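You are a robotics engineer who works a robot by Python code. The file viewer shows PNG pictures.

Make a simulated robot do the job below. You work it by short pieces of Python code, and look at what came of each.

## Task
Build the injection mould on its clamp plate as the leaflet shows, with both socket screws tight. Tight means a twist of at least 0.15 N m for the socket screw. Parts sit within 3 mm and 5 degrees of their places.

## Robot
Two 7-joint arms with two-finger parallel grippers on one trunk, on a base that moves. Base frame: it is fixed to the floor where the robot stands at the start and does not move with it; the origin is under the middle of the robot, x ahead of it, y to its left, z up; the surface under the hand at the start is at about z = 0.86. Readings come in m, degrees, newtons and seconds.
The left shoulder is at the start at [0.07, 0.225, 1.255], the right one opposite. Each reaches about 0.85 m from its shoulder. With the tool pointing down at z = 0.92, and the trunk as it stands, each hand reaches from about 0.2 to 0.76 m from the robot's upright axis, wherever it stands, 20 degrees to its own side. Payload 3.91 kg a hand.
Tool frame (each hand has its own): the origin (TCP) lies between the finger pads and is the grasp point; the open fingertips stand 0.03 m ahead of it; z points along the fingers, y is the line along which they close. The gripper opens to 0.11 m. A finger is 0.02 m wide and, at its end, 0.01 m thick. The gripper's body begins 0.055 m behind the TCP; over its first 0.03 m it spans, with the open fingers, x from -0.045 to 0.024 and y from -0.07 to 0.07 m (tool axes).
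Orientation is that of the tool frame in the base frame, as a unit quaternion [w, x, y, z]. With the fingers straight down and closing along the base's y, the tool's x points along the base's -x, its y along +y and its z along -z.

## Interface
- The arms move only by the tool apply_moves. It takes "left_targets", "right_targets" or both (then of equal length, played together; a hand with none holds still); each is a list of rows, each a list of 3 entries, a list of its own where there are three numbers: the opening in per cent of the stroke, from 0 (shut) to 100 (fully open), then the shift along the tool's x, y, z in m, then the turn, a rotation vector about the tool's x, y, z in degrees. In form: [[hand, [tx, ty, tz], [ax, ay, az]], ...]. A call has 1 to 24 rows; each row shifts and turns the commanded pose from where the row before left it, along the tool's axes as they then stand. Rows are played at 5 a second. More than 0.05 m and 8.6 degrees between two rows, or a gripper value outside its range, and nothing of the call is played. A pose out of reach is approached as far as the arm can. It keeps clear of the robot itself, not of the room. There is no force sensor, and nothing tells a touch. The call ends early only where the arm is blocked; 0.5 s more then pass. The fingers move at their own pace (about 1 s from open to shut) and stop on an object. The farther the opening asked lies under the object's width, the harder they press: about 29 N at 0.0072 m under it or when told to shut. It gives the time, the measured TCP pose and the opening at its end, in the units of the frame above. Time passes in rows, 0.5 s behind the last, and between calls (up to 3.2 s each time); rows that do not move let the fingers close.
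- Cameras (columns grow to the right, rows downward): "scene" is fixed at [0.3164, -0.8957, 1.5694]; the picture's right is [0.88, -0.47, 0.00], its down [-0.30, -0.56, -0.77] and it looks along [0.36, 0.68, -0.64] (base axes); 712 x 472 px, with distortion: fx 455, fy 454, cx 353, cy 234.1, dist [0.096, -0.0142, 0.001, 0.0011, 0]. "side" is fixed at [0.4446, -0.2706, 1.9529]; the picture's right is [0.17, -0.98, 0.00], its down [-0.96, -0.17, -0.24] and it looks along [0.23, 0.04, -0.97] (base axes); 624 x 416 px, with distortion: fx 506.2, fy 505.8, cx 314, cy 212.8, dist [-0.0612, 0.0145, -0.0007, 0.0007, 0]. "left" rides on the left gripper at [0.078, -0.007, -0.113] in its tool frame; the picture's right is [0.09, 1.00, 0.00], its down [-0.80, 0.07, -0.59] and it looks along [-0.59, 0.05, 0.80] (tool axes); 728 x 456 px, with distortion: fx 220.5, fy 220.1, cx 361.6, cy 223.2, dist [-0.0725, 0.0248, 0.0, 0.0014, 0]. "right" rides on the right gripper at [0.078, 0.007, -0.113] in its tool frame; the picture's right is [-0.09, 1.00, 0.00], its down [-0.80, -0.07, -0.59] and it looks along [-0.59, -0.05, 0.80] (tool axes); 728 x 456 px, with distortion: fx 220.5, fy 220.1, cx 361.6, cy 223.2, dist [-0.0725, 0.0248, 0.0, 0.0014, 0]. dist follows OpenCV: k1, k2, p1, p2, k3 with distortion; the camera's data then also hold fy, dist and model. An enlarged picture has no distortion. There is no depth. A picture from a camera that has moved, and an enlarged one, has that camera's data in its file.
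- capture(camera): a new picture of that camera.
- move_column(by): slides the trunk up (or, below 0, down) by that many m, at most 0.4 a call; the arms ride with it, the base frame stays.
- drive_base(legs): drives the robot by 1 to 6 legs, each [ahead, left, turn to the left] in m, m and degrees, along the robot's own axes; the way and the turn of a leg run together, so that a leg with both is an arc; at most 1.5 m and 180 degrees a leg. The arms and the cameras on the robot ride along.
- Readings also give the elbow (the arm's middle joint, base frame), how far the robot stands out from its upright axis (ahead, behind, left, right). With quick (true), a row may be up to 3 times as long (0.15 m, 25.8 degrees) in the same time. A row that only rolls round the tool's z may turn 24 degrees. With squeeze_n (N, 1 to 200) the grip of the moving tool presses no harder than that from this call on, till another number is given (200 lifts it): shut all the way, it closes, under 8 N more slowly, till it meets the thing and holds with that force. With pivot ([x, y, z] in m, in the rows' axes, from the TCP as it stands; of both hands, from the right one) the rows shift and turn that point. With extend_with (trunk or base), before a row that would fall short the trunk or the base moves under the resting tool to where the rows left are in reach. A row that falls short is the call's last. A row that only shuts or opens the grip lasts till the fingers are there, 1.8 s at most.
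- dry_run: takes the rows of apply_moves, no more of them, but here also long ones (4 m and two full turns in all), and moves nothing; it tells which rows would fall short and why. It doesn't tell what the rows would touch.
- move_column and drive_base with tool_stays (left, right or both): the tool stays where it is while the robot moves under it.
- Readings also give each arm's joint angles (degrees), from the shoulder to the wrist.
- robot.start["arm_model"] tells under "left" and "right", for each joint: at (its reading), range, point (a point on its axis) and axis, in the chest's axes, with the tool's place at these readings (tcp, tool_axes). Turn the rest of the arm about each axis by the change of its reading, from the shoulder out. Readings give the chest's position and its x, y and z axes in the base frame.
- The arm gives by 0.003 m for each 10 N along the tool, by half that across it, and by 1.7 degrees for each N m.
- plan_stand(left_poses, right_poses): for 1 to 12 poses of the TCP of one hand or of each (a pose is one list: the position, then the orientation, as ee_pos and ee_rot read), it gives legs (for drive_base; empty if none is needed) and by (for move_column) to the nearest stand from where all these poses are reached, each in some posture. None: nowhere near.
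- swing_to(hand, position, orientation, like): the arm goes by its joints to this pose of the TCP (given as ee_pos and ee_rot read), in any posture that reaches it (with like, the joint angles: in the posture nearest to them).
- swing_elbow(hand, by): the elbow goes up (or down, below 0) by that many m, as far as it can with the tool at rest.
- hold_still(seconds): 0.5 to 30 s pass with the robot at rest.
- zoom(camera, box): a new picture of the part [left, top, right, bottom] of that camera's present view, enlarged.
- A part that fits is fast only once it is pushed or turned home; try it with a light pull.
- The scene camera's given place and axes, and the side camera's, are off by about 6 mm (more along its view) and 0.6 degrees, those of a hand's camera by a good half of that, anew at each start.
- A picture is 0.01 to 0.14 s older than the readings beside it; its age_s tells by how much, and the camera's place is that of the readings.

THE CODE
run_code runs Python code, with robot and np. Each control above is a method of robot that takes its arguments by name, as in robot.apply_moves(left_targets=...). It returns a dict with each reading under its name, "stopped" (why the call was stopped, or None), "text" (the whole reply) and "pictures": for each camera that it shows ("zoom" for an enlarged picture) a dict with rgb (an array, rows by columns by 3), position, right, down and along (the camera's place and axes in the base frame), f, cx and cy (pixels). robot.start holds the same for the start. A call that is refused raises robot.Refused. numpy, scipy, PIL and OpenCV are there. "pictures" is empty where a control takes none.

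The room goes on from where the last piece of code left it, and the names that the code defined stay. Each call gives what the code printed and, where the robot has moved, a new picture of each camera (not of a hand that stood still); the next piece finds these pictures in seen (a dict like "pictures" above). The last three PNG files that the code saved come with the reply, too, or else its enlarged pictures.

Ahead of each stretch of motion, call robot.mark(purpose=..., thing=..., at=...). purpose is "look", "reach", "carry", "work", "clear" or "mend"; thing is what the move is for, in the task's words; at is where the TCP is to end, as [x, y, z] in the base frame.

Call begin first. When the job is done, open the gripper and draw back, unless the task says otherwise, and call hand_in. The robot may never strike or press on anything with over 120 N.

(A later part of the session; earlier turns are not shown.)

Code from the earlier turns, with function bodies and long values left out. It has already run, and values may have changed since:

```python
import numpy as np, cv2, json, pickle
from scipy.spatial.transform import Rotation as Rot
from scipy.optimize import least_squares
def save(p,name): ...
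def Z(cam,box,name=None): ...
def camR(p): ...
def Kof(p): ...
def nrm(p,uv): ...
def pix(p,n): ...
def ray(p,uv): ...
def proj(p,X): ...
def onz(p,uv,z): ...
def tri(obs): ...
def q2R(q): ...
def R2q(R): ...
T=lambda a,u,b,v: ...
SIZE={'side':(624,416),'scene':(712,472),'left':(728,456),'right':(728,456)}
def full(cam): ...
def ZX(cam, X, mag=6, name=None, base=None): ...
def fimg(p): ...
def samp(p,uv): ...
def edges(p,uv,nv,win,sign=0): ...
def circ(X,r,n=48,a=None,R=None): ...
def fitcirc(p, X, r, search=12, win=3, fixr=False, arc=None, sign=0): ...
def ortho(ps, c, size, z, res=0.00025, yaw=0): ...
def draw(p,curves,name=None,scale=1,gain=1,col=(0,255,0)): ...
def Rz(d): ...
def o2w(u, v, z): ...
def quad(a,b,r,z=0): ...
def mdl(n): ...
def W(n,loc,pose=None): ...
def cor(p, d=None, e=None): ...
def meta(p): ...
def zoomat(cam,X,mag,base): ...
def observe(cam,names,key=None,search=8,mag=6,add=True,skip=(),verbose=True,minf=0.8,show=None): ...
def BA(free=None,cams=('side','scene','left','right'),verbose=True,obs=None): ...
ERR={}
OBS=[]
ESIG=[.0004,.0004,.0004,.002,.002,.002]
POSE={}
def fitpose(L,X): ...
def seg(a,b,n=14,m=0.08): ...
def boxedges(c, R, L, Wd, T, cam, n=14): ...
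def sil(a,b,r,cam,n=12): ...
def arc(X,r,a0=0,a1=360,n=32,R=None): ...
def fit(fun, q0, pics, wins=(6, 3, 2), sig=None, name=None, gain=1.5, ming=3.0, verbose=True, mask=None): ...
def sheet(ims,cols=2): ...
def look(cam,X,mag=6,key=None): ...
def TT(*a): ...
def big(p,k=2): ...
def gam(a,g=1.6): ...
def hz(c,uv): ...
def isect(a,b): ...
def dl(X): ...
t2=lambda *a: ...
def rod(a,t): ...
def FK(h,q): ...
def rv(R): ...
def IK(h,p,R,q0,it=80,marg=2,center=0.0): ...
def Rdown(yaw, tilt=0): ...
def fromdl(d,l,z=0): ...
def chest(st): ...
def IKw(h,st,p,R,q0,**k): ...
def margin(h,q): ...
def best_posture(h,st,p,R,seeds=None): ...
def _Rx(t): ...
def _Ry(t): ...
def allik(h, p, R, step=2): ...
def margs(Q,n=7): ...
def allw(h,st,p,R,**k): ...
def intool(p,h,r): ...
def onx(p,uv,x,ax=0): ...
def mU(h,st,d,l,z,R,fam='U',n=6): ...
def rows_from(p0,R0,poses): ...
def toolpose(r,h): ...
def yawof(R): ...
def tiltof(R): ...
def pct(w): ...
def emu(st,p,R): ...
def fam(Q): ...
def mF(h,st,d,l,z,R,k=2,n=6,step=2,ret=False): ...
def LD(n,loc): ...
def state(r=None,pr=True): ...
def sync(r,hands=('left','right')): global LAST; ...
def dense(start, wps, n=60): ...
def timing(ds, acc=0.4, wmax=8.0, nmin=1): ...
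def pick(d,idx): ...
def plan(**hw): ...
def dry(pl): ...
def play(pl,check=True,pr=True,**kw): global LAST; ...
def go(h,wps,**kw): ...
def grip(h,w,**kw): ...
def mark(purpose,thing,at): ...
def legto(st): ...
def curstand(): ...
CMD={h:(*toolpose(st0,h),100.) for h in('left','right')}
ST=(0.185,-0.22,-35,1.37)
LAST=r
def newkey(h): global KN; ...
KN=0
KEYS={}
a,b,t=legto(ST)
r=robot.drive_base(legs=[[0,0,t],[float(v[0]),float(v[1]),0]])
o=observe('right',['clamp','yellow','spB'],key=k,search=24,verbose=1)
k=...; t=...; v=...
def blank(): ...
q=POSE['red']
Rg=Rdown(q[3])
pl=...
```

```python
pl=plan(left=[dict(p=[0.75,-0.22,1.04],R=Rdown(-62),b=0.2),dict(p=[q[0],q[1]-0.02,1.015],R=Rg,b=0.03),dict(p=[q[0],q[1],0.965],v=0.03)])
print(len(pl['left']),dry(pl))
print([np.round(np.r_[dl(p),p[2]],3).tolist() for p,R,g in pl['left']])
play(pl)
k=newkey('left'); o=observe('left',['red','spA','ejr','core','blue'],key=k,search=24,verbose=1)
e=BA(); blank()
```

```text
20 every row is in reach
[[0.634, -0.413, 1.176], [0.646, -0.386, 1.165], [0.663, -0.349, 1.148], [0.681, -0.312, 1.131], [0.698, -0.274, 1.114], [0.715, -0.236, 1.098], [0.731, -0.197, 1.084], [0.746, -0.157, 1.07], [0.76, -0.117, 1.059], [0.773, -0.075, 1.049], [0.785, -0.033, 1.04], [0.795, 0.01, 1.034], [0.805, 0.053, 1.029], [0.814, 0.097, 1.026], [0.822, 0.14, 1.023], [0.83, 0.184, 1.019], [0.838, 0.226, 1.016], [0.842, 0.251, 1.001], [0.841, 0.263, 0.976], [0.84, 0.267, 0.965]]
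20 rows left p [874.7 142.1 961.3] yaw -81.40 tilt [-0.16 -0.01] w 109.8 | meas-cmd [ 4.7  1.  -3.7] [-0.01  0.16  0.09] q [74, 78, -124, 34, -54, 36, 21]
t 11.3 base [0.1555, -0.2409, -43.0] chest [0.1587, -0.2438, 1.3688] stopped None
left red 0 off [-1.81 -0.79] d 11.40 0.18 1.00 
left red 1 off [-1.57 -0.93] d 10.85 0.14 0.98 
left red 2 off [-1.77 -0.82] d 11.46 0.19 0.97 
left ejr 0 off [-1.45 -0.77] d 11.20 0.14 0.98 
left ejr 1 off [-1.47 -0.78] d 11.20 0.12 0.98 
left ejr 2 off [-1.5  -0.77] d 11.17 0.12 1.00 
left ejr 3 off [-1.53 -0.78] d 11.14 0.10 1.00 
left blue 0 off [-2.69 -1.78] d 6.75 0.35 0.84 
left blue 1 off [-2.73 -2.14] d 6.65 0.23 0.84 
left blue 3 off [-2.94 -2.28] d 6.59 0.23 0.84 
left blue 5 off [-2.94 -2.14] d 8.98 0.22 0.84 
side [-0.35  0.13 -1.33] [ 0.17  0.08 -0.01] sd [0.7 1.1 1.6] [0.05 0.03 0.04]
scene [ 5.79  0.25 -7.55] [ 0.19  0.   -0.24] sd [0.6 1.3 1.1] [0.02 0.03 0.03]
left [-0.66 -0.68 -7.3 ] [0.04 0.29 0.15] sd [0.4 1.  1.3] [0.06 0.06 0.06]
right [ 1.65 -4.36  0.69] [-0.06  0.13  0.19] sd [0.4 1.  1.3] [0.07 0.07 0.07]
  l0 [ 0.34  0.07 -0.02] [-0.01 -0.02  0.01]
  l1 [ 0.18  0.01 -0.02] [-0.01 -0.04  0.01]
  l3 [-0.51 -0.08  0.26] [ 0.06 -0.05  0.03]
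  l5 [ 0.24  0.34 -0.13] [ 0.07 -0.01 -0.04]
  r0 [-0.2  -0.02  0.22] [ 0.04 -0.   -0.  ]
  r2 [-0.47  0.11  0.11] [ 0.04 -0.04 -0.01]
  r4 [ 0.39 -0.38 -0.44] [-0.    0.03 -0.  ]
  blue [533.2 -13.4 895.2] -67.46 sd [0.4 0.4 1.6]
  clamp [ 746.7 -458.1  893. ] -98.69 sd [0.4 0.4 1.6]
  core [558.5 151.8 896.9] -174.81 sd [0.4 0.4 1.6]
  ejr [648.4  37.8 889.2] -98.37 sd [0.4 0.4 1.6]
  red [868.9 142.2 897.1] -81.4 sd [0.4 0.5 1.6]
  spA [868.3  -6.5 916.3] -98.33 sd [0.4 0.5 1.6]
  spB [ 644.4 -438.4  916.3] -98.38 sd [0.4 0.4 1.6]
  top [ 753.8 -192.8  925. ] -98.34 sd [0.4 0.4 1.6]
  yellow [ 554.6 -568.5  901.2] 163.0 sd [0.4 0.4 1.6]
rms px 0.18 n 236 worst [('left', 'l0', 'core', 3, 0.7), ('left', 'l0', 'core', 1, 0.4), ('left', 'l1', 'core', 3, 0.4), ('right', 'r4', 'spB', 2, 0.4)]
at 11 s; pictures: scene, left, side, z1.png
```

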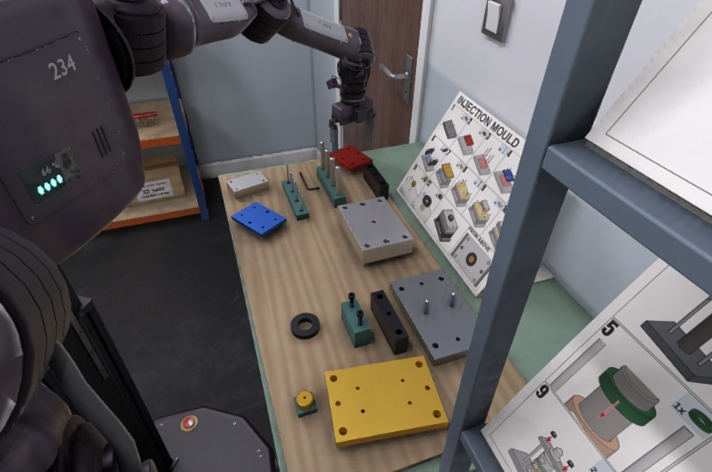

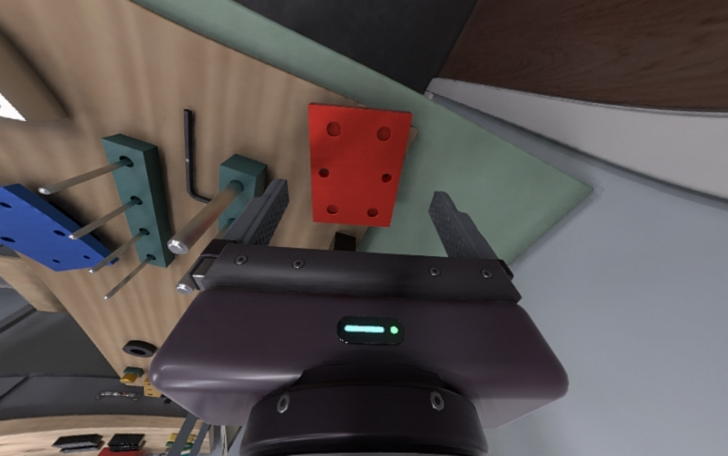

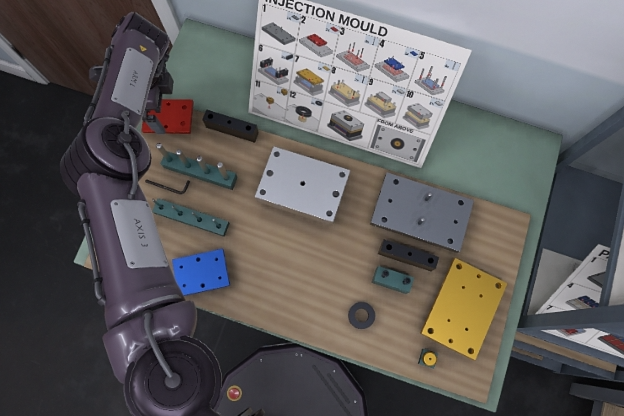

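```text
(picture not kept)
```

```python
t,R=toolpose(LAST,'left'); w=LAST['left_grip_width']
tips=lambda t,R,w,a=0.0098,z=0.03:[t+R@np.array([x,s*w/2,z]) for s in(-1,1) for x in(a,-a)]
TP=tips(t,R,w)
def fingercurves(t,R,w,a=0.0098,z=0.03):
    C=[]
    for s in(-1,1):
        f=lambda x,zz:t+R@np.array([x,s*w/2,zz]); C+=[seg(f(a,z),f(-a,z),10),seg(f(a,z),f(a,-0.02),20),seg(f(-a,z),f(-a,-0.0),12)]
    return C
ps=[look('left',(TP[0]+TP[1])/2-R[:,2]*0.008,6,k),look('left',(TP[2]+TP[3])/2-R[:,2]*0.008,6,k),look('scene',t,6),look('side',t,6)]
save(sheet([draw(p,fingercurves(t,R,w),gain=1.7) for p in ps]),'z1.png')
v=KEYS[k]; print(R.T@(v['cam']['position']-t)*1e3)
```

```text
[  77.5701   -7.5064 -113.2628]
at 11 s; pictures: z1.png
```

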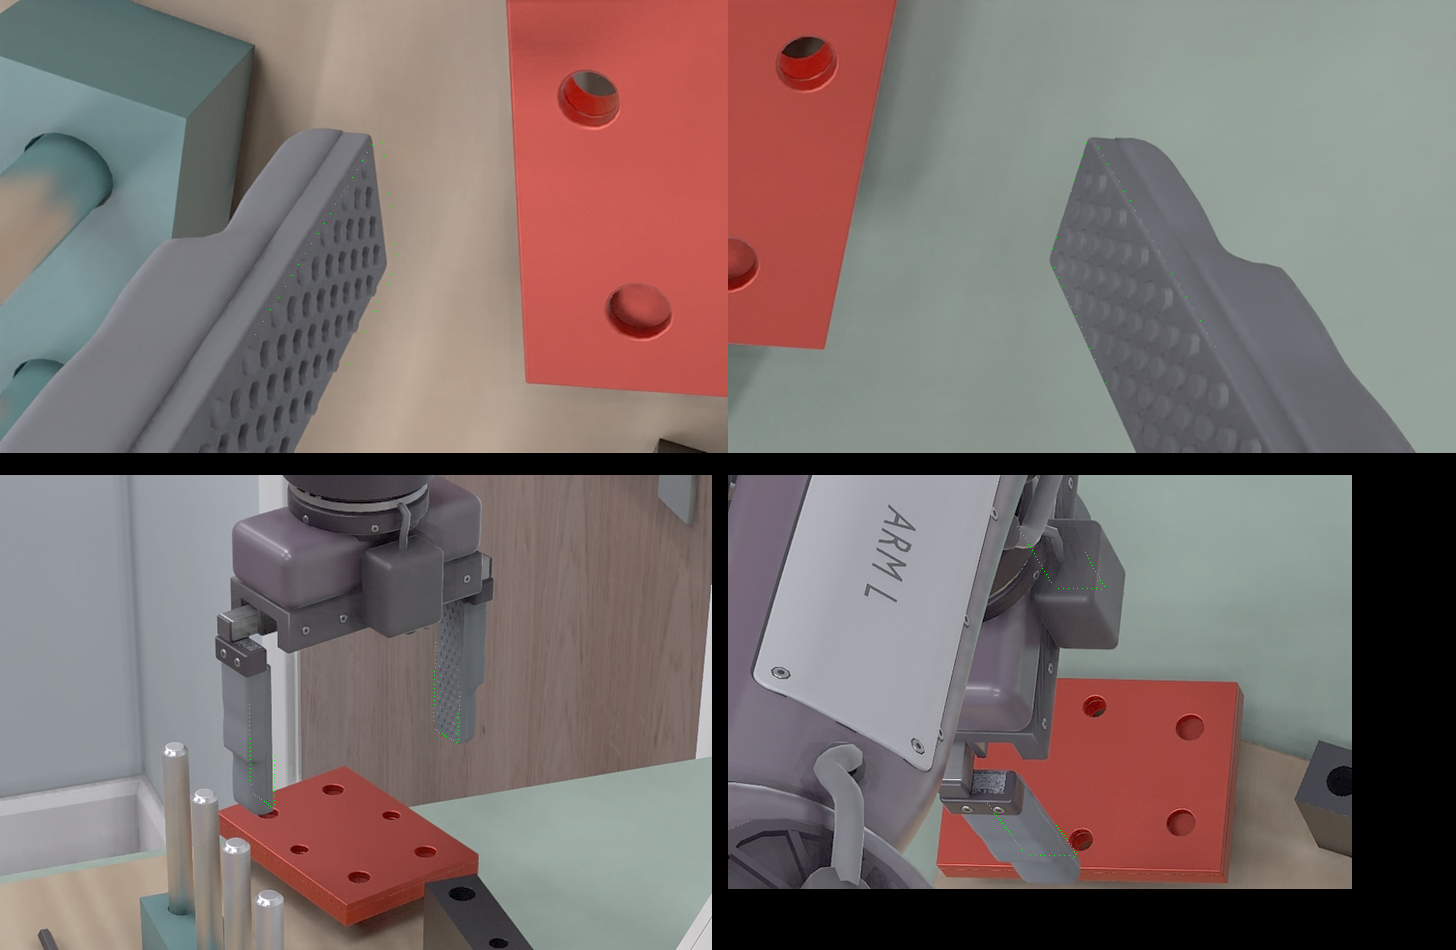

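```python
crop=lambda p,u,v,r=40,s=8,g=1.7:cv2.resize(gam(p['rgb'],g)[v-r:v+r,u-r:u+r],None,fx=s,fy=s,interpolation=cv2.INTER_CUBIC)
save(sheet([crop(ps[2],450,250),crop(ps[2],255,315)]),'z1.png')
for a,b in [((360,138),(435,258)),((323,261),(459,268))]:
    X,e=tri([(ps[1],a),(ps[2],b)]); print(R.T@(X-t)*1e3,e*1e3)
pl_=intool(ps[0],'left',LAST); pr_=intool(ps[1],'left',LAST); print(pl_['position']*1e3)
for z in (0.028,0.03,0.032): print(z,onz(pl_,[(371,134),(386,266)],z)[:,:2].ravel()*1e3,onz(pr_,[(360,138),(323,261)],z)[:,:2].ravel()*1e3)
```

```text
[ 8.1352 55.3752 32.028 ] [0.428 0.428]
[-10.3193  55.3421  29.9149] [0.0848 0.0848]
[  82.6711   -8.3028 -118.6021]
0.028 [ 10.1771 -55.5467  -8.9109 -55.7213] [ 9.8963 54.098  -9.0684 54.4357]
0.03 [  9.1882 -56.1912 -10.1603 -56.3682] [  8.9034  54.9493 -10.32    55.2916]
0.032 [  8.1992 -56.8357 -11.4096 -57.0151] [  7.9106  55.8006 -11.5715  56.1475]
at 11 s; pictures: z1.png
```

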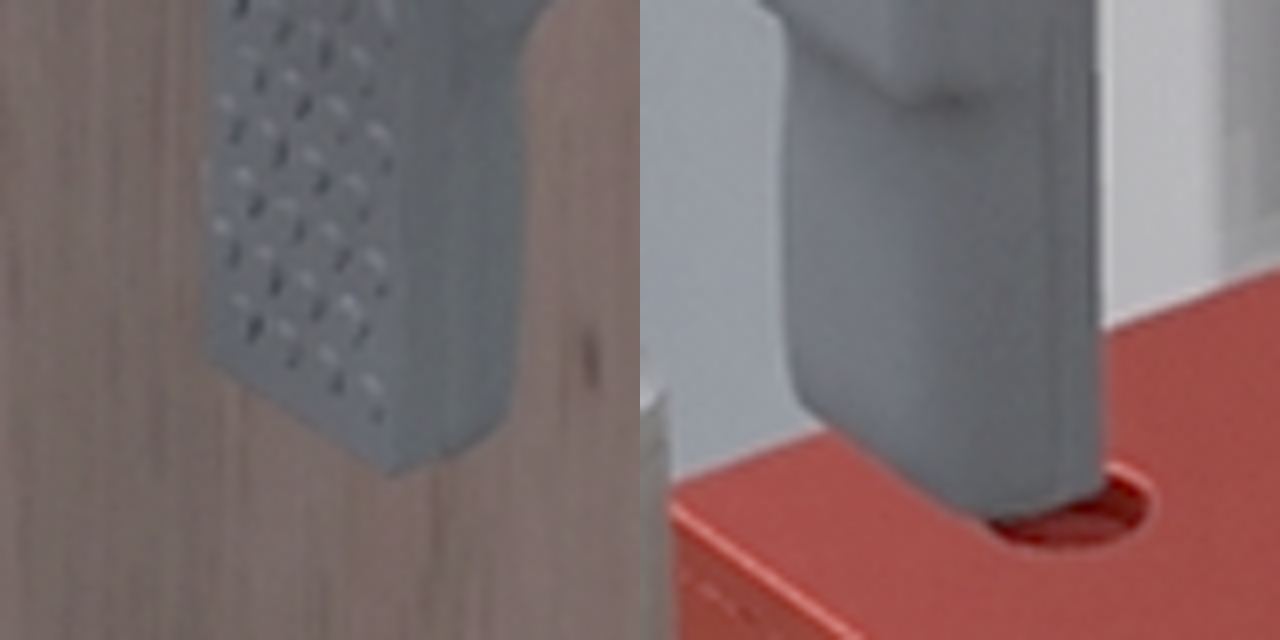

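```python
lib9 = r'''
def nomR(h):
    return Rot.from_matrix(np.array([toolpose(v['r'],h)[1].T@camR(v['cam']) for k,v in KEYS.items() if k[0]==h[0]])).mean().as_matrix()
def nomT(h):
    return np.mean([toolpose(v['r'],h)[1].T@(v['cam']['position']-toolpose(v['r'],h)[0]) for k,v in KEYS.items() if k[0]==h[0]],axis=0)
def tcpvis(k):
    h='left' if k[0]=='l' else 'right'; p=dict(KEYS[k]['cam']); p['key']=k; pc=cor(p,d=np.zeros(6)); R=camR(pc)@NOM[h][1].T
    return pc['position']-R@NOM[h][0],R
def newkey(h):
    global KN
    KN+=1; k='%s%d'%(h[0],KN); KEYS[k]=dict(r={a:b for a,b in LAST.items() if a!='pictures'},cmd=CMD[h],cam=meta(full(h))); return k
def rebase(k,rot=True):
    h='left' if k[0]=='l' else 'right'; p,R=tcpvis(k); c=CMD[h]
    print('vis-cmd',np.round((p-c[0])*1e3,2),np.round(np.degrees(rv(R@c[1].T)),2),'vis-read',np.round((p-toolpose(KEYS[k]['r'],h)[0])*1e3,2))
    CMD[h]=(p,R if rot else c[1],c[2])
def blank(): save(np.zeros((8,8,3)),'z1.png')
'''
open('lib9.py','w').write(lib9); exec(lib9)
NOM={h:(nomT(h),nomR(h)) for h in('left','right')}; print(NOM)
NOM['left']=(np.array([0.0782,-0.0069,-0.113]),NOM['left'][1]); NOM['right']=(np.array([0.0782,0.0069,-0.113]),NOM['right'][1])
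rebase(k)
q=POSE['red']; zg=q[2]-0.012+0.0015+0.03
mark('reach','red ejector plate',[q[0],q[1],zg])
go('left',[dict(p=[q[0],q[1],zg+0.02],R=Rdown(q[3]),g=pct(0.102),v=0.02,b=0.01),dict(p=[q[0],q[1],zg],g=pct(0.098),v=0.012)])
k=newkey('left'); o=observe('left',['red','ejr'],key=k,search=12,verbose=1)
p,R=tcpvis(k); print((p-CMD['left'][0])*1e3,np.degrees(rv(R@CMD['left'][1].T))); blank()
```

```text
{'left': (array([ 0.0782, -0.0067, -0.1129]), array([[ 0.0886, -0.8014, -0.5916],
       [ 0.9961,  0.0714,  0.0524],
       [ 0.0002, -0.5939,  0.8045]])), 'right': (array([ 0.0785,  0.0071, -0.1136]), array([[-0.0887, -0.8002, -0.5931],
       [ 0.9961, -0.0711, -0.0531],
       [ 0.0003, -0.5955,  0.8034]]))}
vis-cmd [ 4.28  0.66 -3.64] [0.04 0.18 0.02] vis-read [-0.38 -0.3   0.06]
4 rows left p [867.  142.  916.7] yaw -81.56 tilt [ 0.17 -0.15] w 103.5 | meas-cmd [-1.9 -0.2  0.1] [-0.15 -0.17 -0.16] q [61, 75, -120, 33, -42, 40, 30]
t 13.3 base [0.1555, -0.2409, -43.0] chest [0.1588, -0.2438, 1.3688] stopped None
left red 1 off [-0.22  1.07] d 10.82 0.20 0.95 
left red 3 off [-0.18  1.03] d 10.79 0.34 0.91 
left ejr 0 off [-0.99  0.66] d 11.26 0.17 0.95 
left ejr 1 off [-1.17  0.38] d 11.27 0.13 1.00 
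left ejr 2 off [-1.25  0.14] d 11.23 0.18 1.00 
left ejr 3 off [-1.36 -0.12] d 11.21 0.14 1.00 
[-1.3242  0.4315  0.1638] [-0.13   -0.0336 -0.1127]
at 13 s; pictures: scene, left, side, z1.png
```

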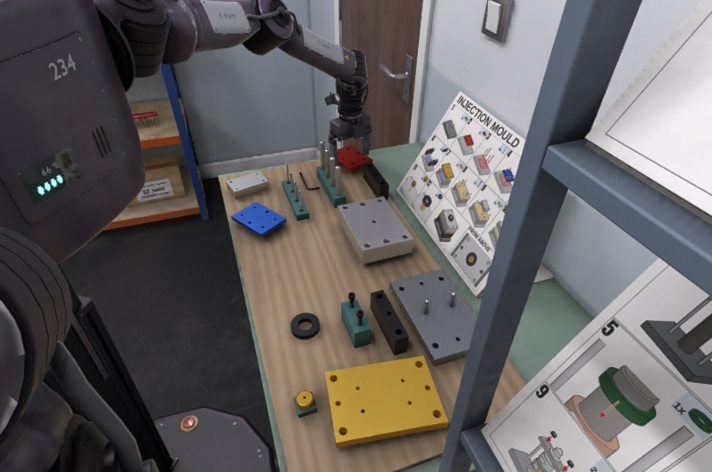

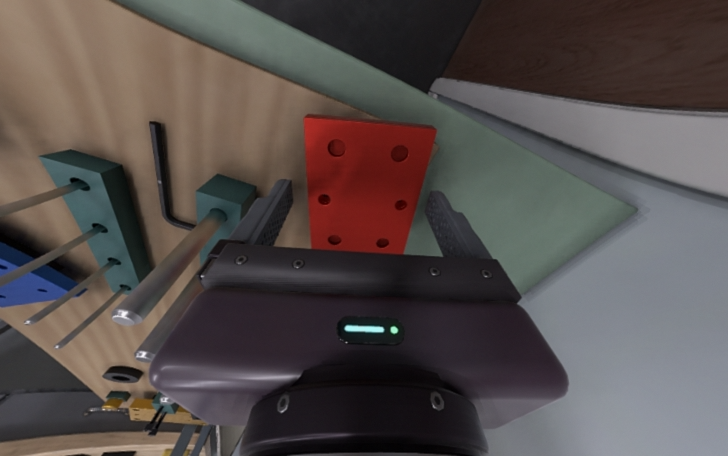

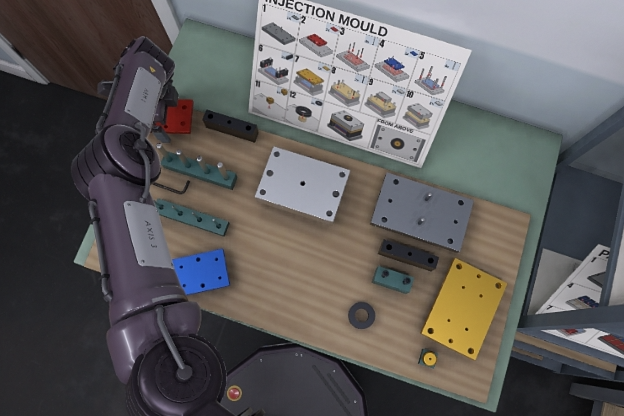

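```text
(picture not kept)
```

```python
lib10 = r'''
def resect(k,verbose=True):
    ob=[o for o in OBS if o['p'].get('key')==k]
    if not ob: return
    X=np.array([W(o['part'],mdl(o['part'])[o['i'],:3]) for o in ob])
    def raw(e): return np.concatenate([proj(cor(o['p'],e=e*1e-3),x)[0]-o['uv'] for o,x in zip(ob,X)])
    def res(e,c):
        r=raw(e)/0.4; return np.r_[np.sign(r)*np.sqrt(c*np.log1p(r*r/c)),e*1e-3/np.array(ESIG)]
    e=least_squares(res,np.zeros(6),args=(1e4,)).x; e=least_squares(res,e,args=(4,)).x; ERR[k]=e*1e-3
    if verbose: print('resect',k,len(ob),np.round(e[:3],2),np.round(np.degrees(e[3:]*1e-3),2),'rms',np.sqrt((raw(e)**2).mean()).round(2))
def hitbox(X,o,c,R,h):
    a=(np.asarray(o)-c)@R; d=(X-c)@R-a
    with np.errstate(divide='ignore',invalid='ignore'): t1=(-h-a)/d; t2=(h-a)/d
    lo=np.minimum(t1,t2).max(1); hi=np.maximum(t1,t2).min(1); return (lo<hi)&(lo<0.995)&(hi>0)
def handboxes(t,R,w,m=0.0012):
    B_=[(t+R@np.array([-0.0105,0,-0.085]),R,np.array([0.0335,0.075,0.031]))]
    B_=[(t+R@np.array([-0.002,0,-0.085]),R,np.array([0.021,0.072,0.032])),(t+R@np.array([-0.03,0,-0.085]),R,np.array([0.017,0.02,0.03]))]
    for s in(-1,1):
        B_.append((t+R@np.array([0,s*(w/2+0.005),0.015]),R,np.array([0.01,0.005,0.015])+m)); B_.append((t+R@np.array([0,s*(w/2+0.0075),-0.026]),R,np.array([0.011,0.0075,0.03])+m))
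    return B_
def visible(X,o,boxes):
    v=np.ones(len(X),bool)
    for b in boxes: v&=~hitbox(X,o,*b)
    return v
def cut(curves,o,boxes):
    # index lists of the visible runs of each curve
    out=[]
    for i,C in enumerate(curves):
        v=visible(C,o,boxes); idx=np.where(v)[0]
        for run in np.split(idx,np.where(np.diff(idx)>1)[0]+1):
            if len(run)>=3: out.append((i,run))
    return out
BOX=dict(clamp=(200,120,22),yellow=(174,120,16),top=(174,120,40),red=(110,80,12),blue=(110,80,10),core=(96,59,25.5),spA=(120,26,45),spB=(120,26,45),ejr=(167,32,18))
def T6(q,c0,R0): return c0+np.asarray(q[:3])/1e3,Rot.from_rotvec(np.radians(q[3:6])).as_matrix()@R0
def partcurves(n,c,R,cam,vis=None,shrink=0.00012):
    n=n.split('#')[0]; d=np.array(BOX[n])/1e3-2*shrink*np.array([1,1,0]); be=boxedges(c,R,*d,cam,n=24)
    vis=[b for a,b in be] if vis is None else vis
    return [a for (a,b),v in zip(be,vis) if v]+[arc(c+R@h[:3],h[3]-0.00005,R=R,n=24) for h in mdl(n)],vis
def cover(cam,pts,key=None,mag=5,boxes=()):
    base=full(cam); base['key']=key; cb=cor(base); pts=np.asarray(pts); pts=pts[((pts-cb['position'])@cb['along']>0.02)&visible(pts,cb['position'],boxes)]
    uv=proj(cb,pts); Wd,H=SIZE[cam]; uv=uv[(uv[:,0]>2)&(uv[:,0]<Wd-2)&(uv[:,1]>2)&(uv[:,1]<H-2)]; out=[]
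    if not len(uv): return out
    w,h=Wd/mag,H/mag; lo=uv.min(0)-6; hi=uv.max(0)+6; nx=int(np.ceil((hi[0]-lo[0])/(w*0.92))); ny=int(np.ceil((hi[1]-lo[1])/(h*0.92)))
    for i in range(nx):
        for j in range(ny):
            u=lo[0]+(i+.5)*(hi[0]-lo[0])/nx; v=lo[1]+(j+.5)*(hi[1]-lo[1])/ny; l=min(max(u-w/2,0),Wd-w); t=min(max(v-h/2,0),H-h)
            if not ((uv[:,0]>l)&(uv[:,0]<l+w)&(uv[:,1]>t)&(uv[:,1]<t+h)).any(): continue
            p=Z(cam,[l,t,min(l+w,Wd),min(t+h,H)]); p['key']=key; fimg(p); out.append(cor(p))
    return out
def fitcurves(cf,q0,pics,boxes=(),**kw):
    # cf(q,cam) -> curves; hidden runs are left out
    sel={id(p):cut(cf(np.array(q0,float),p['position']),p['position'],boxes) for p in pics}; pics=[p for p in pics if sel[id(p)]]
    def fun(q,p):
        C=cf(q,p['position']); return [C[i][r] for i,r in sel[id(p)]]
    return fit(fun,q0,pics,**kw)
def fitpart(n,c0,R0,pics,boxes=(),sig=(3,3,3,2,2,2),wins=(14,7,3,2),**kw):
    vis={}
    def cf(q,cam):
        key=tuple(np.round(cam,4)); C,v=partcurves(n,*T6(q,c0,R0),cam,vis.get(key)); vis[key]=v; return C
    q=fitcurves(cf,np.zeros(6),pics,boxes,sig=sig,wins=wins,**kw); return T6(q,c0,R0)
def partpts(n,c,R): return np.vstack(partcurves(n,c,R,c+[0,0,1.],vis=[True]*12)[0])
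def pose4(n): return POSE[n][:3].copy(),Rz(POSE[n][3])
def show(c,R): return '%s yaw %.2f tilt %s'%(np.round(c*1e3,2),np.degrees(np.arctan2(R[1,0],R[0,0])),np.round(np.degrees(R[:2,2]),2))
'''
open('lib10.py','w').write(lib10); exec(lib10)
ESIG=[.0006,.0006,.0006,.0025,.0025,.0025]
resect(k); p,R=tcpvis(k); print((p-CMD['left'][0])*1e3,np.degrees(rv(R@CMD['left'][1].T)))
grip('left',0.0)
k=newkey('left'); o=observe('left',['ejr'],key=k,search=12,verbose=0); resect(k)
t,R=tcpvis(k); hb=handboxes(t,R,LAST['left_grip_width']); c0,R0=pose4('red')
pics=cover('left',partpts('red',c0,R0),k,4,hb)
c,Rp=fitpart('red',c0,R0,pics,hb,name='z1.png'); print(show(c,Rp),'| before',show(c0,R0)); print('in tool',R.T@(c-t)*1e3,np.degrees(rv(R.T@Rp@np.diag([-1.,1,-1]))))
```

```text
resect l6 6 [-0.31 -1.09  0.01] [ 0.03 -0.17  0.04] rms 0.1
[-1.241  -0.5926  0.1965] [-0.1025 -0.2073 -0.075 ]
1 rows left p [866.6 142.  917.1] yaw -81.56 tilt [ 0.1  -0.24] w 79.7 | meas-cmd [-2.3 -0.2  0.5] [-0.24 -0.1  -0.16] q [61, 75, -120, 34, -43, 40, 30]
t 15.3 base [0.1555, -0.2409, -43.0] chest [0.1591, -0.2437, 1.3687] stopped None
resect l7 4 [-0.24 -1.03 -0.2 ] [ 0.09 -0.03  0.06] rms 0.14
fit [-1.72 -0.13 -0.16  0.02  0.08 -0.12] sd [0.01 0.01 0.03 0.04 0.06 0.02] inl [(130, 241), (115, 241)]
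[867.14 142.05 896.96] yaw -81.52 tilt [ 0.08 -0.02] | before [868.86 142.19 897.12] yaw -81.40 tilt [ 0. -0.]
in tool [ 0.429  -0.1822 20.2419] [ 0.1196  0.2448 -0.0113]
at 15 s; pictures: scene, left, side, z1.png
```

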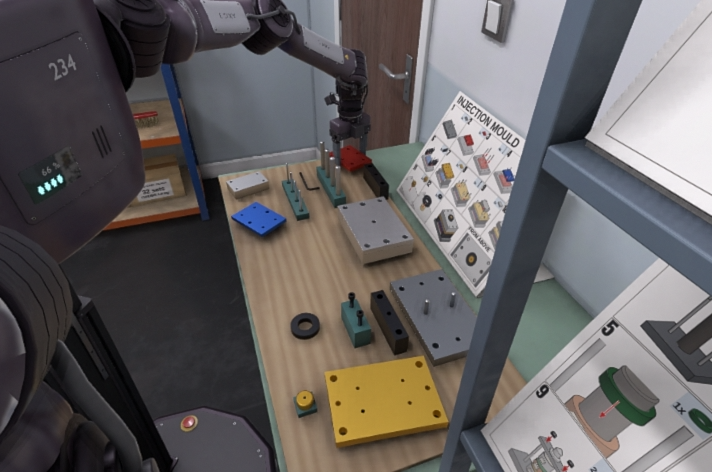

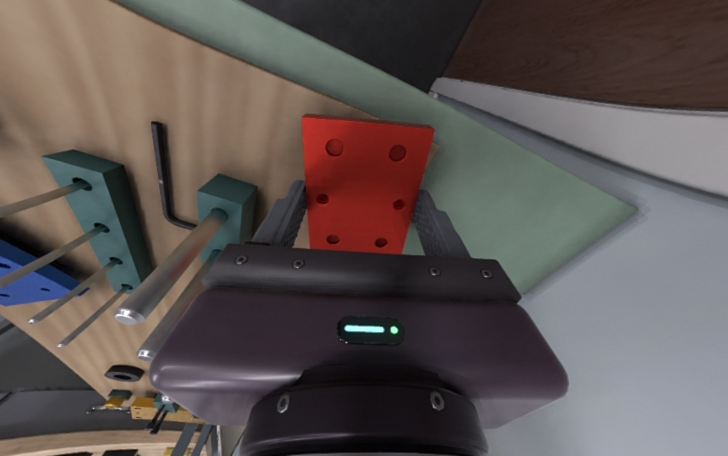

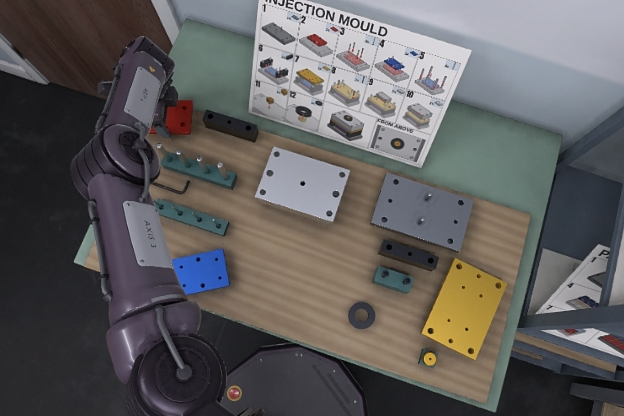

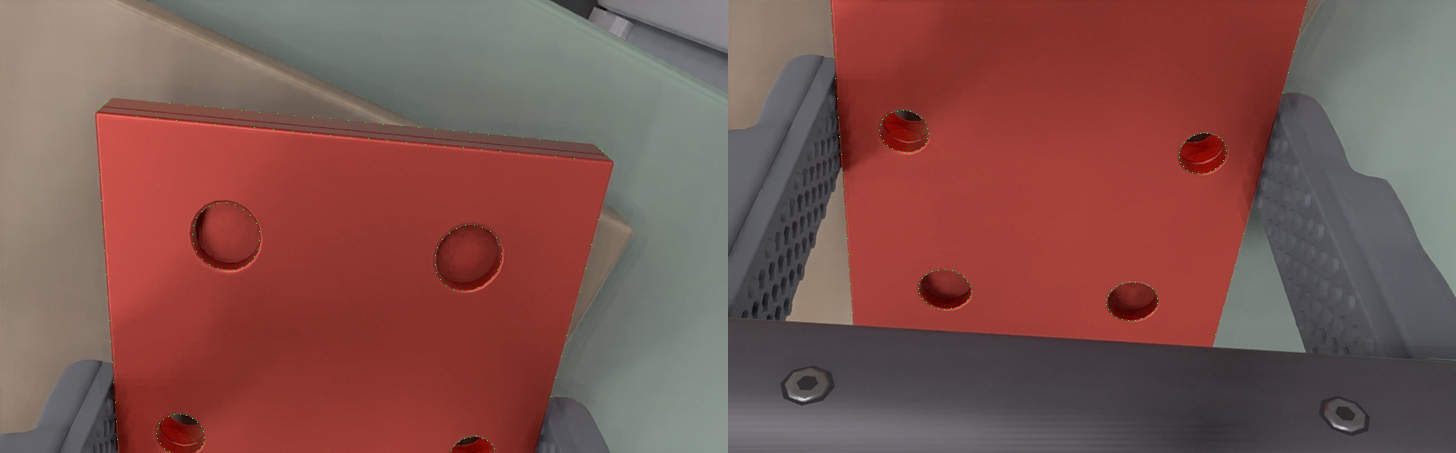

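```python
HELD={'left':(R.T@(c-t),R.T@Rp)}
def toolfor(h,c,Rp):
    a,Ra=HELD[h]; R=Rp@Ra.T; return c-R@a,R
rebase(k)
qc=POSE['clamp']; ZC=qc[2]
pt,Rt=toolfor('left',np.array([qc[0],qc[1],ZC+0.0347+0.012+0.011]),Rz(qc[3]))
p0=CMD['left'][0]
mark('carry','red ejector plate',toolfor('left',np.array([qc[0],qc[1],ZC+0.012]),Rz(qc[3]))[0])
pl=plan(left=[dict(p=p0+[0,0,0.07],v=0.025,b=0.04),dict(p=[pt[0],pt[1],0.995],R=Rt,b=0.05),dict(p=pt,v=0.02)])
print(len(pl['left']))
play(pl)
def survey(h,names,held=None,search=20,verbose=0,extra=(),mag=6):
    k=newkey(h); t,R=tcpvis(k); boxes=handboxes(t,R,LAST[h+'_grip_width'])+list(extra)
    if held:
        a,Ra=HELD[h]; d=np.array(BOX[held])/2e3; boxes.append((t+R@a-R@Ra[:,2]*d[2],R@Ra,d+0.002))
    o0=cor(dict(KEYS[k]['cam']))['position']; skip=[(n,i) for n in names for i,hh in enumerate(mdl(n)) if not visible(circ(W(n,hh[:3]),hh[3],8),o0,boxes).all()]
    o=observe(h,names,key=k,search=search,verbose=verbose,skip=skip,mag=mag); resect(k); return k
def held_pose(h,n,k,mag=4,name='z1.png',extra=(),**kw):
    t,R=tcpvis(k); hb=handboxes(t,R,LAST[h+'_grip_width'])+list(extra); a,Ra=HELD[h]; c0,R0=t+R@a,R@Ra
    pics=cover(h,partpts(n,c0,R0),k,mag,hb); c,Rp=fitpart(n,c0,R0,pics,hb,name=name,**kw); HELD[h]=(R.T@(c-t),R.T@Rp)
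    print('held',show(c,Rp),'in tool',np.round(HELD[h][0]*1e3,2)); return c,Rp
def rel(c,Rp,n='clamp'):
    c0,R0=pose4(n); print('rel to',n,show(R0.T@(c-c0),R0.T@Rp))
k=survey('left',['clamp','top','spB','yellow'],held='red',verbose=1)
c,Rp=held_pose('left','red',k); rel(c,Rp)
```

```text
vis-cmd [-1.5  -0.46  0.59] [-0.21 -0.07 -0.13] vis-read [ 0.76 -0.27  0.11]
19
19 rows left p [ 747.2 -461.1  971.7] yaw -98.60 tilt [ 0.16 -0.01] w 79.7 | meas-cmd [ 0.4 -2.6  0.7] [ 0.25 -0.08  0.1 ] q [84, 31, -108, 63, -68, 5, 68]
t 20.3 base [0.1555, -0.2409, -43.0] chest [0.1597, -0.2466, 1.3723] stopped None
left clamp 0 off [0.2  0.14] d 12.58 0.26 0.95 
left clamp 2 off [-0.27  0.28] d 13.15 0.24 0.97 
left spB 0 off [-0.56  0.22] d 12.77 0.15 1.00 
left spB 1 off [-0.76 -0.33] d 12.71 0.15 1.00 
left spB 2 off [-0.66 -0.02] d 8.95 0.10 1.00 
left yellow 3 off [-2.27 -0.68] d 13.00 0.12 1.00 
left yellow 5 off [-2.53 -1.09] d 8.98 0.13 1.00 
left yellow 9 off [-1.98 -0.92] d 6.56 0.13 1.00 
resect l8 8 [-0.55 -0.42 -0.78] [ 0.05 -0.16  0.04] rms 0.24
fit [-0.   -0.01 -0.14  0.04 -0.02  0.02] sd [0.01 0.01 0.03 0.04 0.06 0.02] inl [(114, 235), (106, 235)]
held [ 746.16 -460.12  950.73] yaw -98.58 tilt [-0.16 -0.22] in tool [ 0.42 -0.18 20.38]
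rel to clamp [ 2.07 -0.23 57.69] yaw 0.10 tilt [ 0.24 -0.12]
at 20 s; pictures: scene, left, side, z1.png
```

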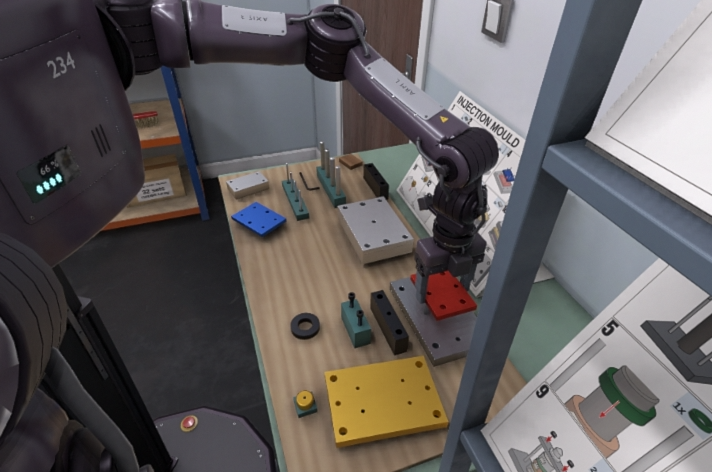

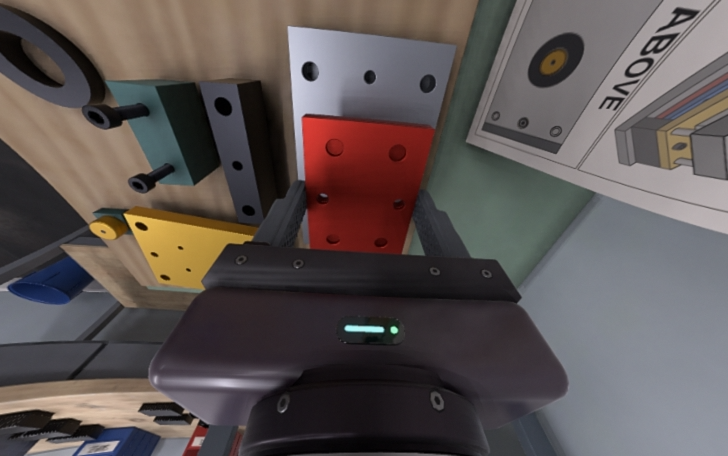

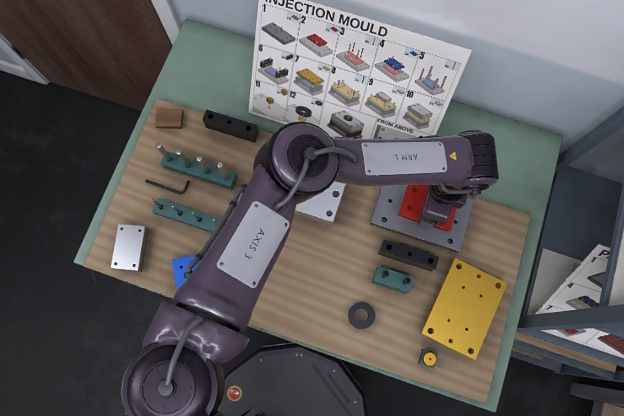

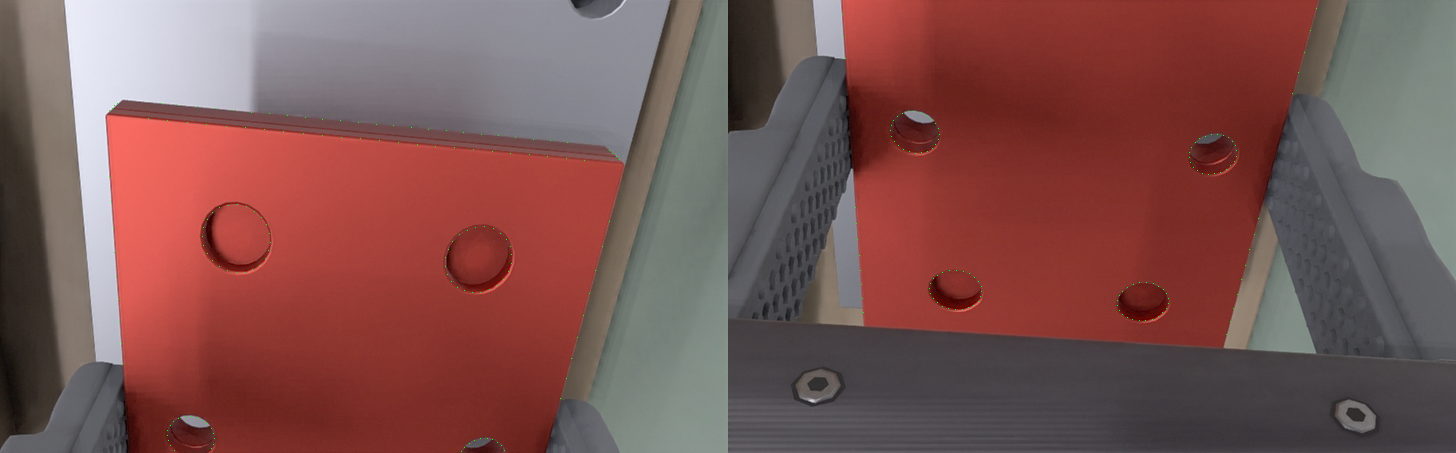

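```python
def pbox(n,c,R,m=0.0): d=np.array(BOX[n.split('#')[0]])/2e3; return (c-R[:,2]*d[2],R,d+m)
t,R=tcpvis(k); hb=handboxes(t,R,LAST['left_grip_width'])
pics=cover('left',partpts('clamp',*pose4('clamp')),k,2.5,hb+[pbox('red',c,Rp,.002)])
cc,Rc=fitpart('clamp',*pose4('clamp'),pics,hb+[pbox('red',c,Rp,.002)],sig=(2,2,2,.1,.1,1),wins=(8,4,2),name='z1.png'); rel(cc,Rc)
pics=cover('side',partpts('red',c,Rp),None,6,hb)+cover('scene',partpts('red',c,Rp),None,6,hb)
c2,R2=fitpart('red',c,Rp,pics,hb,wins=(5,3,2),name='z2.png'); rel(c2,R2)
```

```text
fit [-0.01 -0.08 -0.01 -0.12 -0.02  0.1 ] sd [0.04 0.02 0.12 0.09 0.09 0.03] inl [(97, 116), (13, 116)]
rel to clamp [ 0.08  0.   -0.01] yaw 0.10 tilt [-0.12 -0.03]
fit [ 0.04  0.09  0.23 -0.25 -0.1  -0.1 ] sd [0.02 0.01 0.04 0.05 0.05 0.02] inl [(108, 150), (116, 150), (169, 199)]
rel to clamp [ 1.98 -0.2  57.92] yaw 0.00 tilt [ 0.01 -0.26]
at 20 s; pictures: z1.png, z2.png
```

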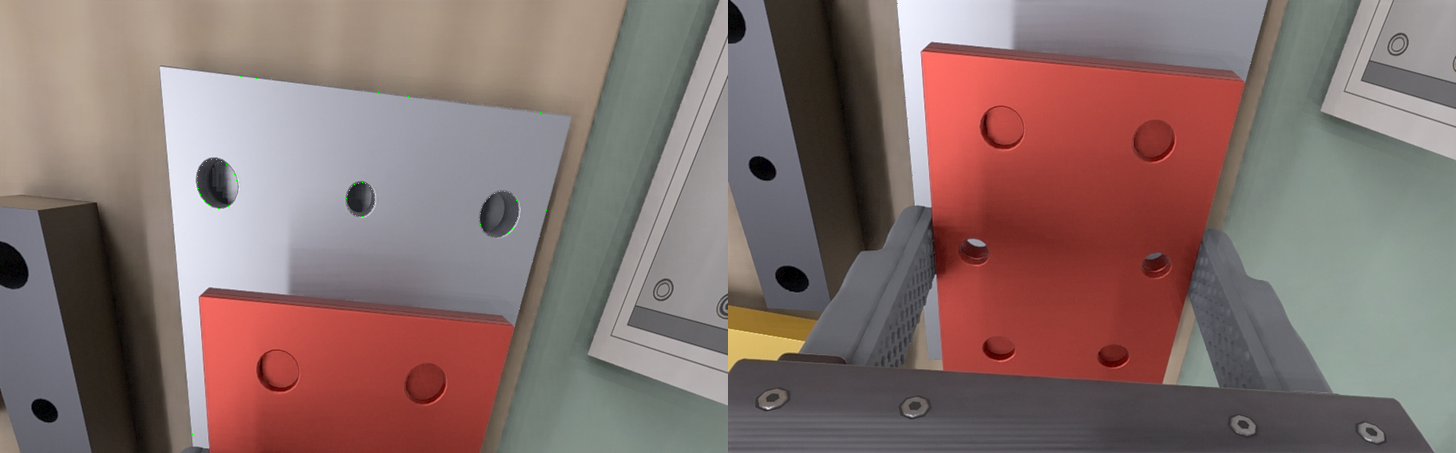

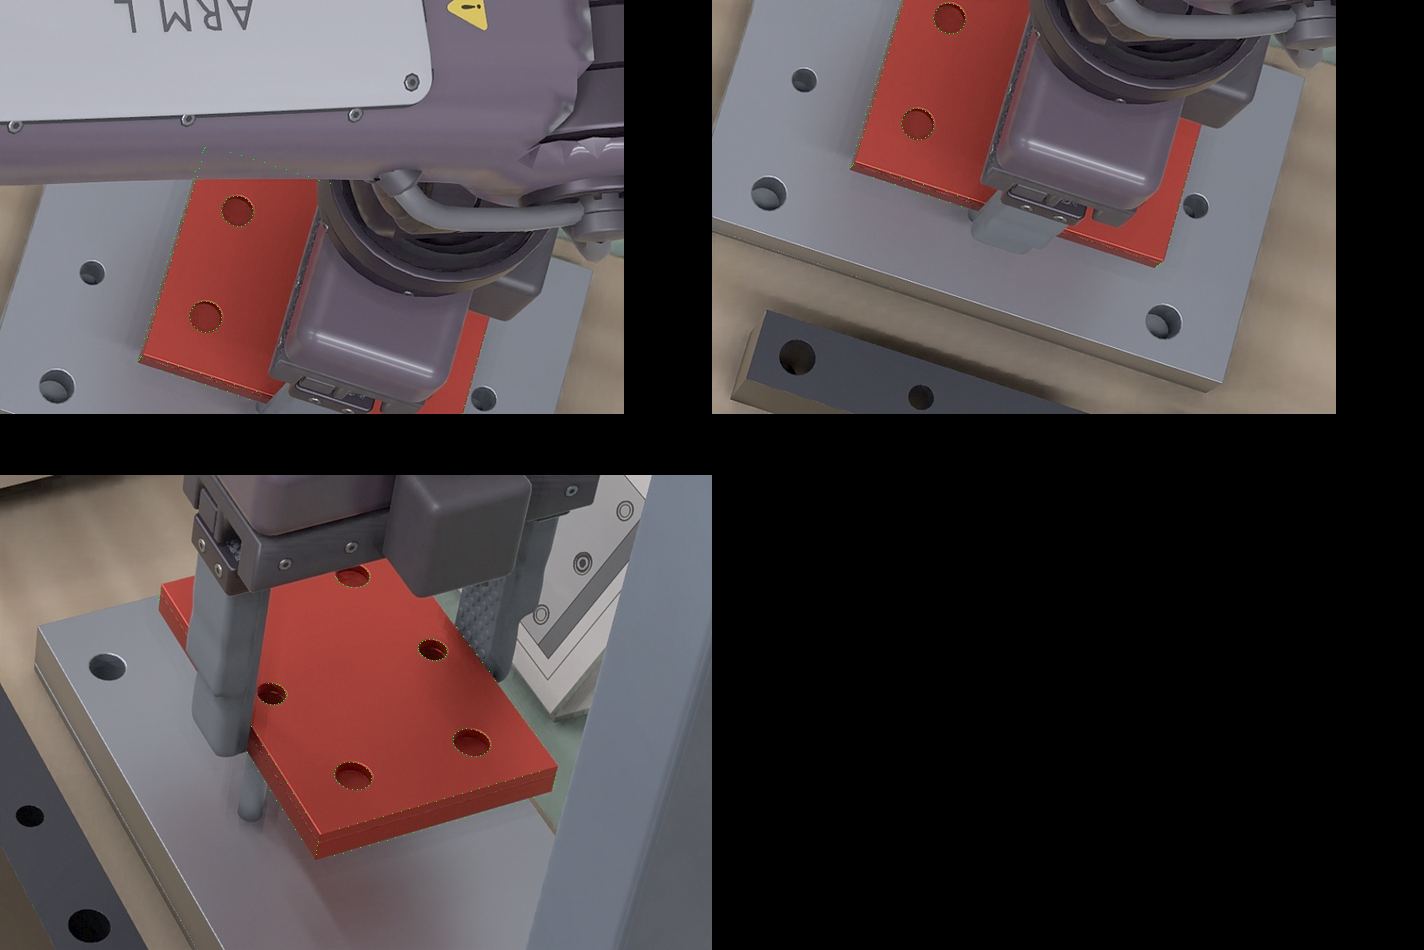

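```python
lib11 = r'''
def want(n,loc,yaw=0): return W(n,np.array(loc)/1e3),Rz(POSE[n][3]+yaw)
def shifted(h,c,Rp,cd,Rd,gain=1.0):
    # the commanded tool pose that takes the held thing from (c,Rp) to (cd,Rd)
    dR=Rot.from_rotvec(gain*rv(Rd@Rp.T)).as_matrix(); p,R,g=CMD[h]; return cd+dR@(p-c),dR@R
'''
open('lib11.py','w').write(lib11); exec(lib11)
rebase(k)
p,R=shifted('left',(c+c2)/2,Rp,*want('clamp',(0,0,34.7+12+2.5)))
go('left',[dict(p=p,R=R,v=0.006)])
k=survey('left',['clamp','spB','yellow'],held='red',mag=3,search=10)
c,Rp=held_pose('left','red',k,name=None); rel(c,Rp)
t,R=tcpvis(k); hb=handboxes(t,R,LAST['left_grip_width'])
pics=cover('side',partpts('red',c,Rp),None,6,hb)+cover('scene',partpts('red',c,Rp),None,6,hb)
c2,R2=fitpart('red',c,Rp,pics,hb,wins=(5,3,2)); rel(c2,R2); blank()
```

```text
vis-cmd [-0.58 -2.06  0.12] [ 0.18 -0.14  0.09] vis-read [-1.    0.57 -0.59]
2 rows left p [ 747.5 -457.6  962.5] yaw -98.60 tilt [ 0.16 -0.01] w 79.7 | meas-cmd [ 0.7  0.9 -0. ] [ 0.29 -0.1   0.12] q [84, 31, -108, 63, -68, 4, 68]
t 21.2 base [0.1555, -0.2409, -43.0] chest [0.1598, -0.2466, 1.3724] stopped None
resect l9 9 [-0.44 -0.1   0.97] [-0.04  0.    0.02] rms 0.16
fit [-0.01 -0.02  0.01 -0.04  0.08  0.  ] sd [0.01 0.01 0.03 0.04 0.06 0.02] inl [(115, 235), (101, 235)]
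held [ 747.37 -457.61  942.76] yaw -98.61 tilt [-0.06 -0.13] in tool [ 0.4  -0.19 20.36]
rel to clamp [-0.6   0.59 49.71] yaw 0.07 tilt [ 0.14 -0.04]
fit [ 0.01  0.19  0.22 -0.16 -0.2  -0.14] sd [0.02 0.02 0.04 0.05 0.05 0.02] inl [(108, 150), (110, 150), (168, 197)]
rel to clamp [-0.78  0.58 49.93] yaw -0.06 tilt [ 0.01 -0.26]
at 21 s; pictures: scene, left, side, z1.png
```

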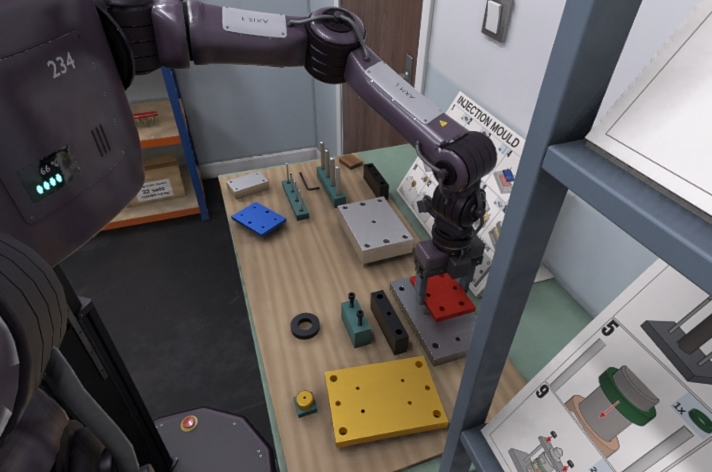

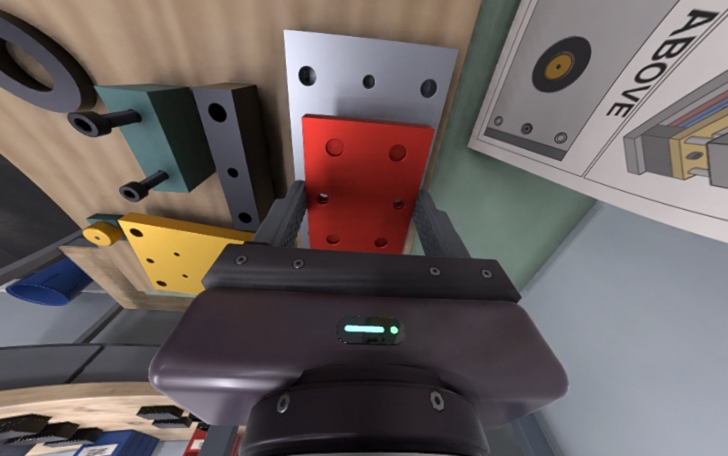

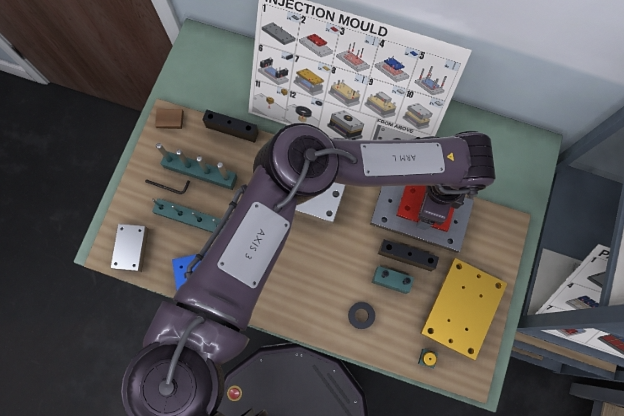

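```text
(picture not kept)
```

```python
rebase(k,rot=False)
p1,R1=shifted('left',(c+c2)/2,Rp,want('clamp',(-0.1,0.1,34.7+12+1.0))[0],Rp)
go('left',[dict(p=p1,v=0.003),dict(p=p1-[0,0,0.011],v=0.004)])
k=survey('left',['clamp','spB','yellow'],held='red',mag=3,search=10)
c,Rp=held_pose('left','red',k); rel(c,Rp); print((tcpvis(k)[0]-CMD['left'][0])*1e3)
```

```text
vis-cmd [0.65 0.5  0.61] [ 0.17 -0.14  0.07] vis-read [-0.08 -0.39  0.62]
4 rows left p [ 746.4 -458.1  949. ] yaw -98.60 tilt [ 0.24 -0.1 ] w 79.7 | meas-cmd [-0.5  0.4 -1. ] [ 0.2  -0.18  0.12] q [82, 30, -109, 61, -66, 4, 68]
t 22.2 base [0.1555, -0.2409, -43.0] chest [0.1597, -0.2469, 1.3724] stopped None
resect l10 8 [ 0.59 -0.52  1.73] [-0.09 -0.09  0.05] rms 0.19
fit [-0.02  0.   -0.01 -0.02 -0.13 -0.  ] sd [0.01 0.01 0.03 0.04 0.06 0.02] inl [(115, 235), (115, 235)]
held [ 746.37 -457.82  929.71] yaw -98.63 tilt [-0.24 -0.03] in tool [ 0.4  -0.21 20.38]
rel to clamp [-0.24 -0.37 36.67] yaw 0.05 tilt [ 0.07 -0.23]
[-0.4281  0.3326  0.0884]
at 22 s; pictures: scene, left, side, z1.png
```

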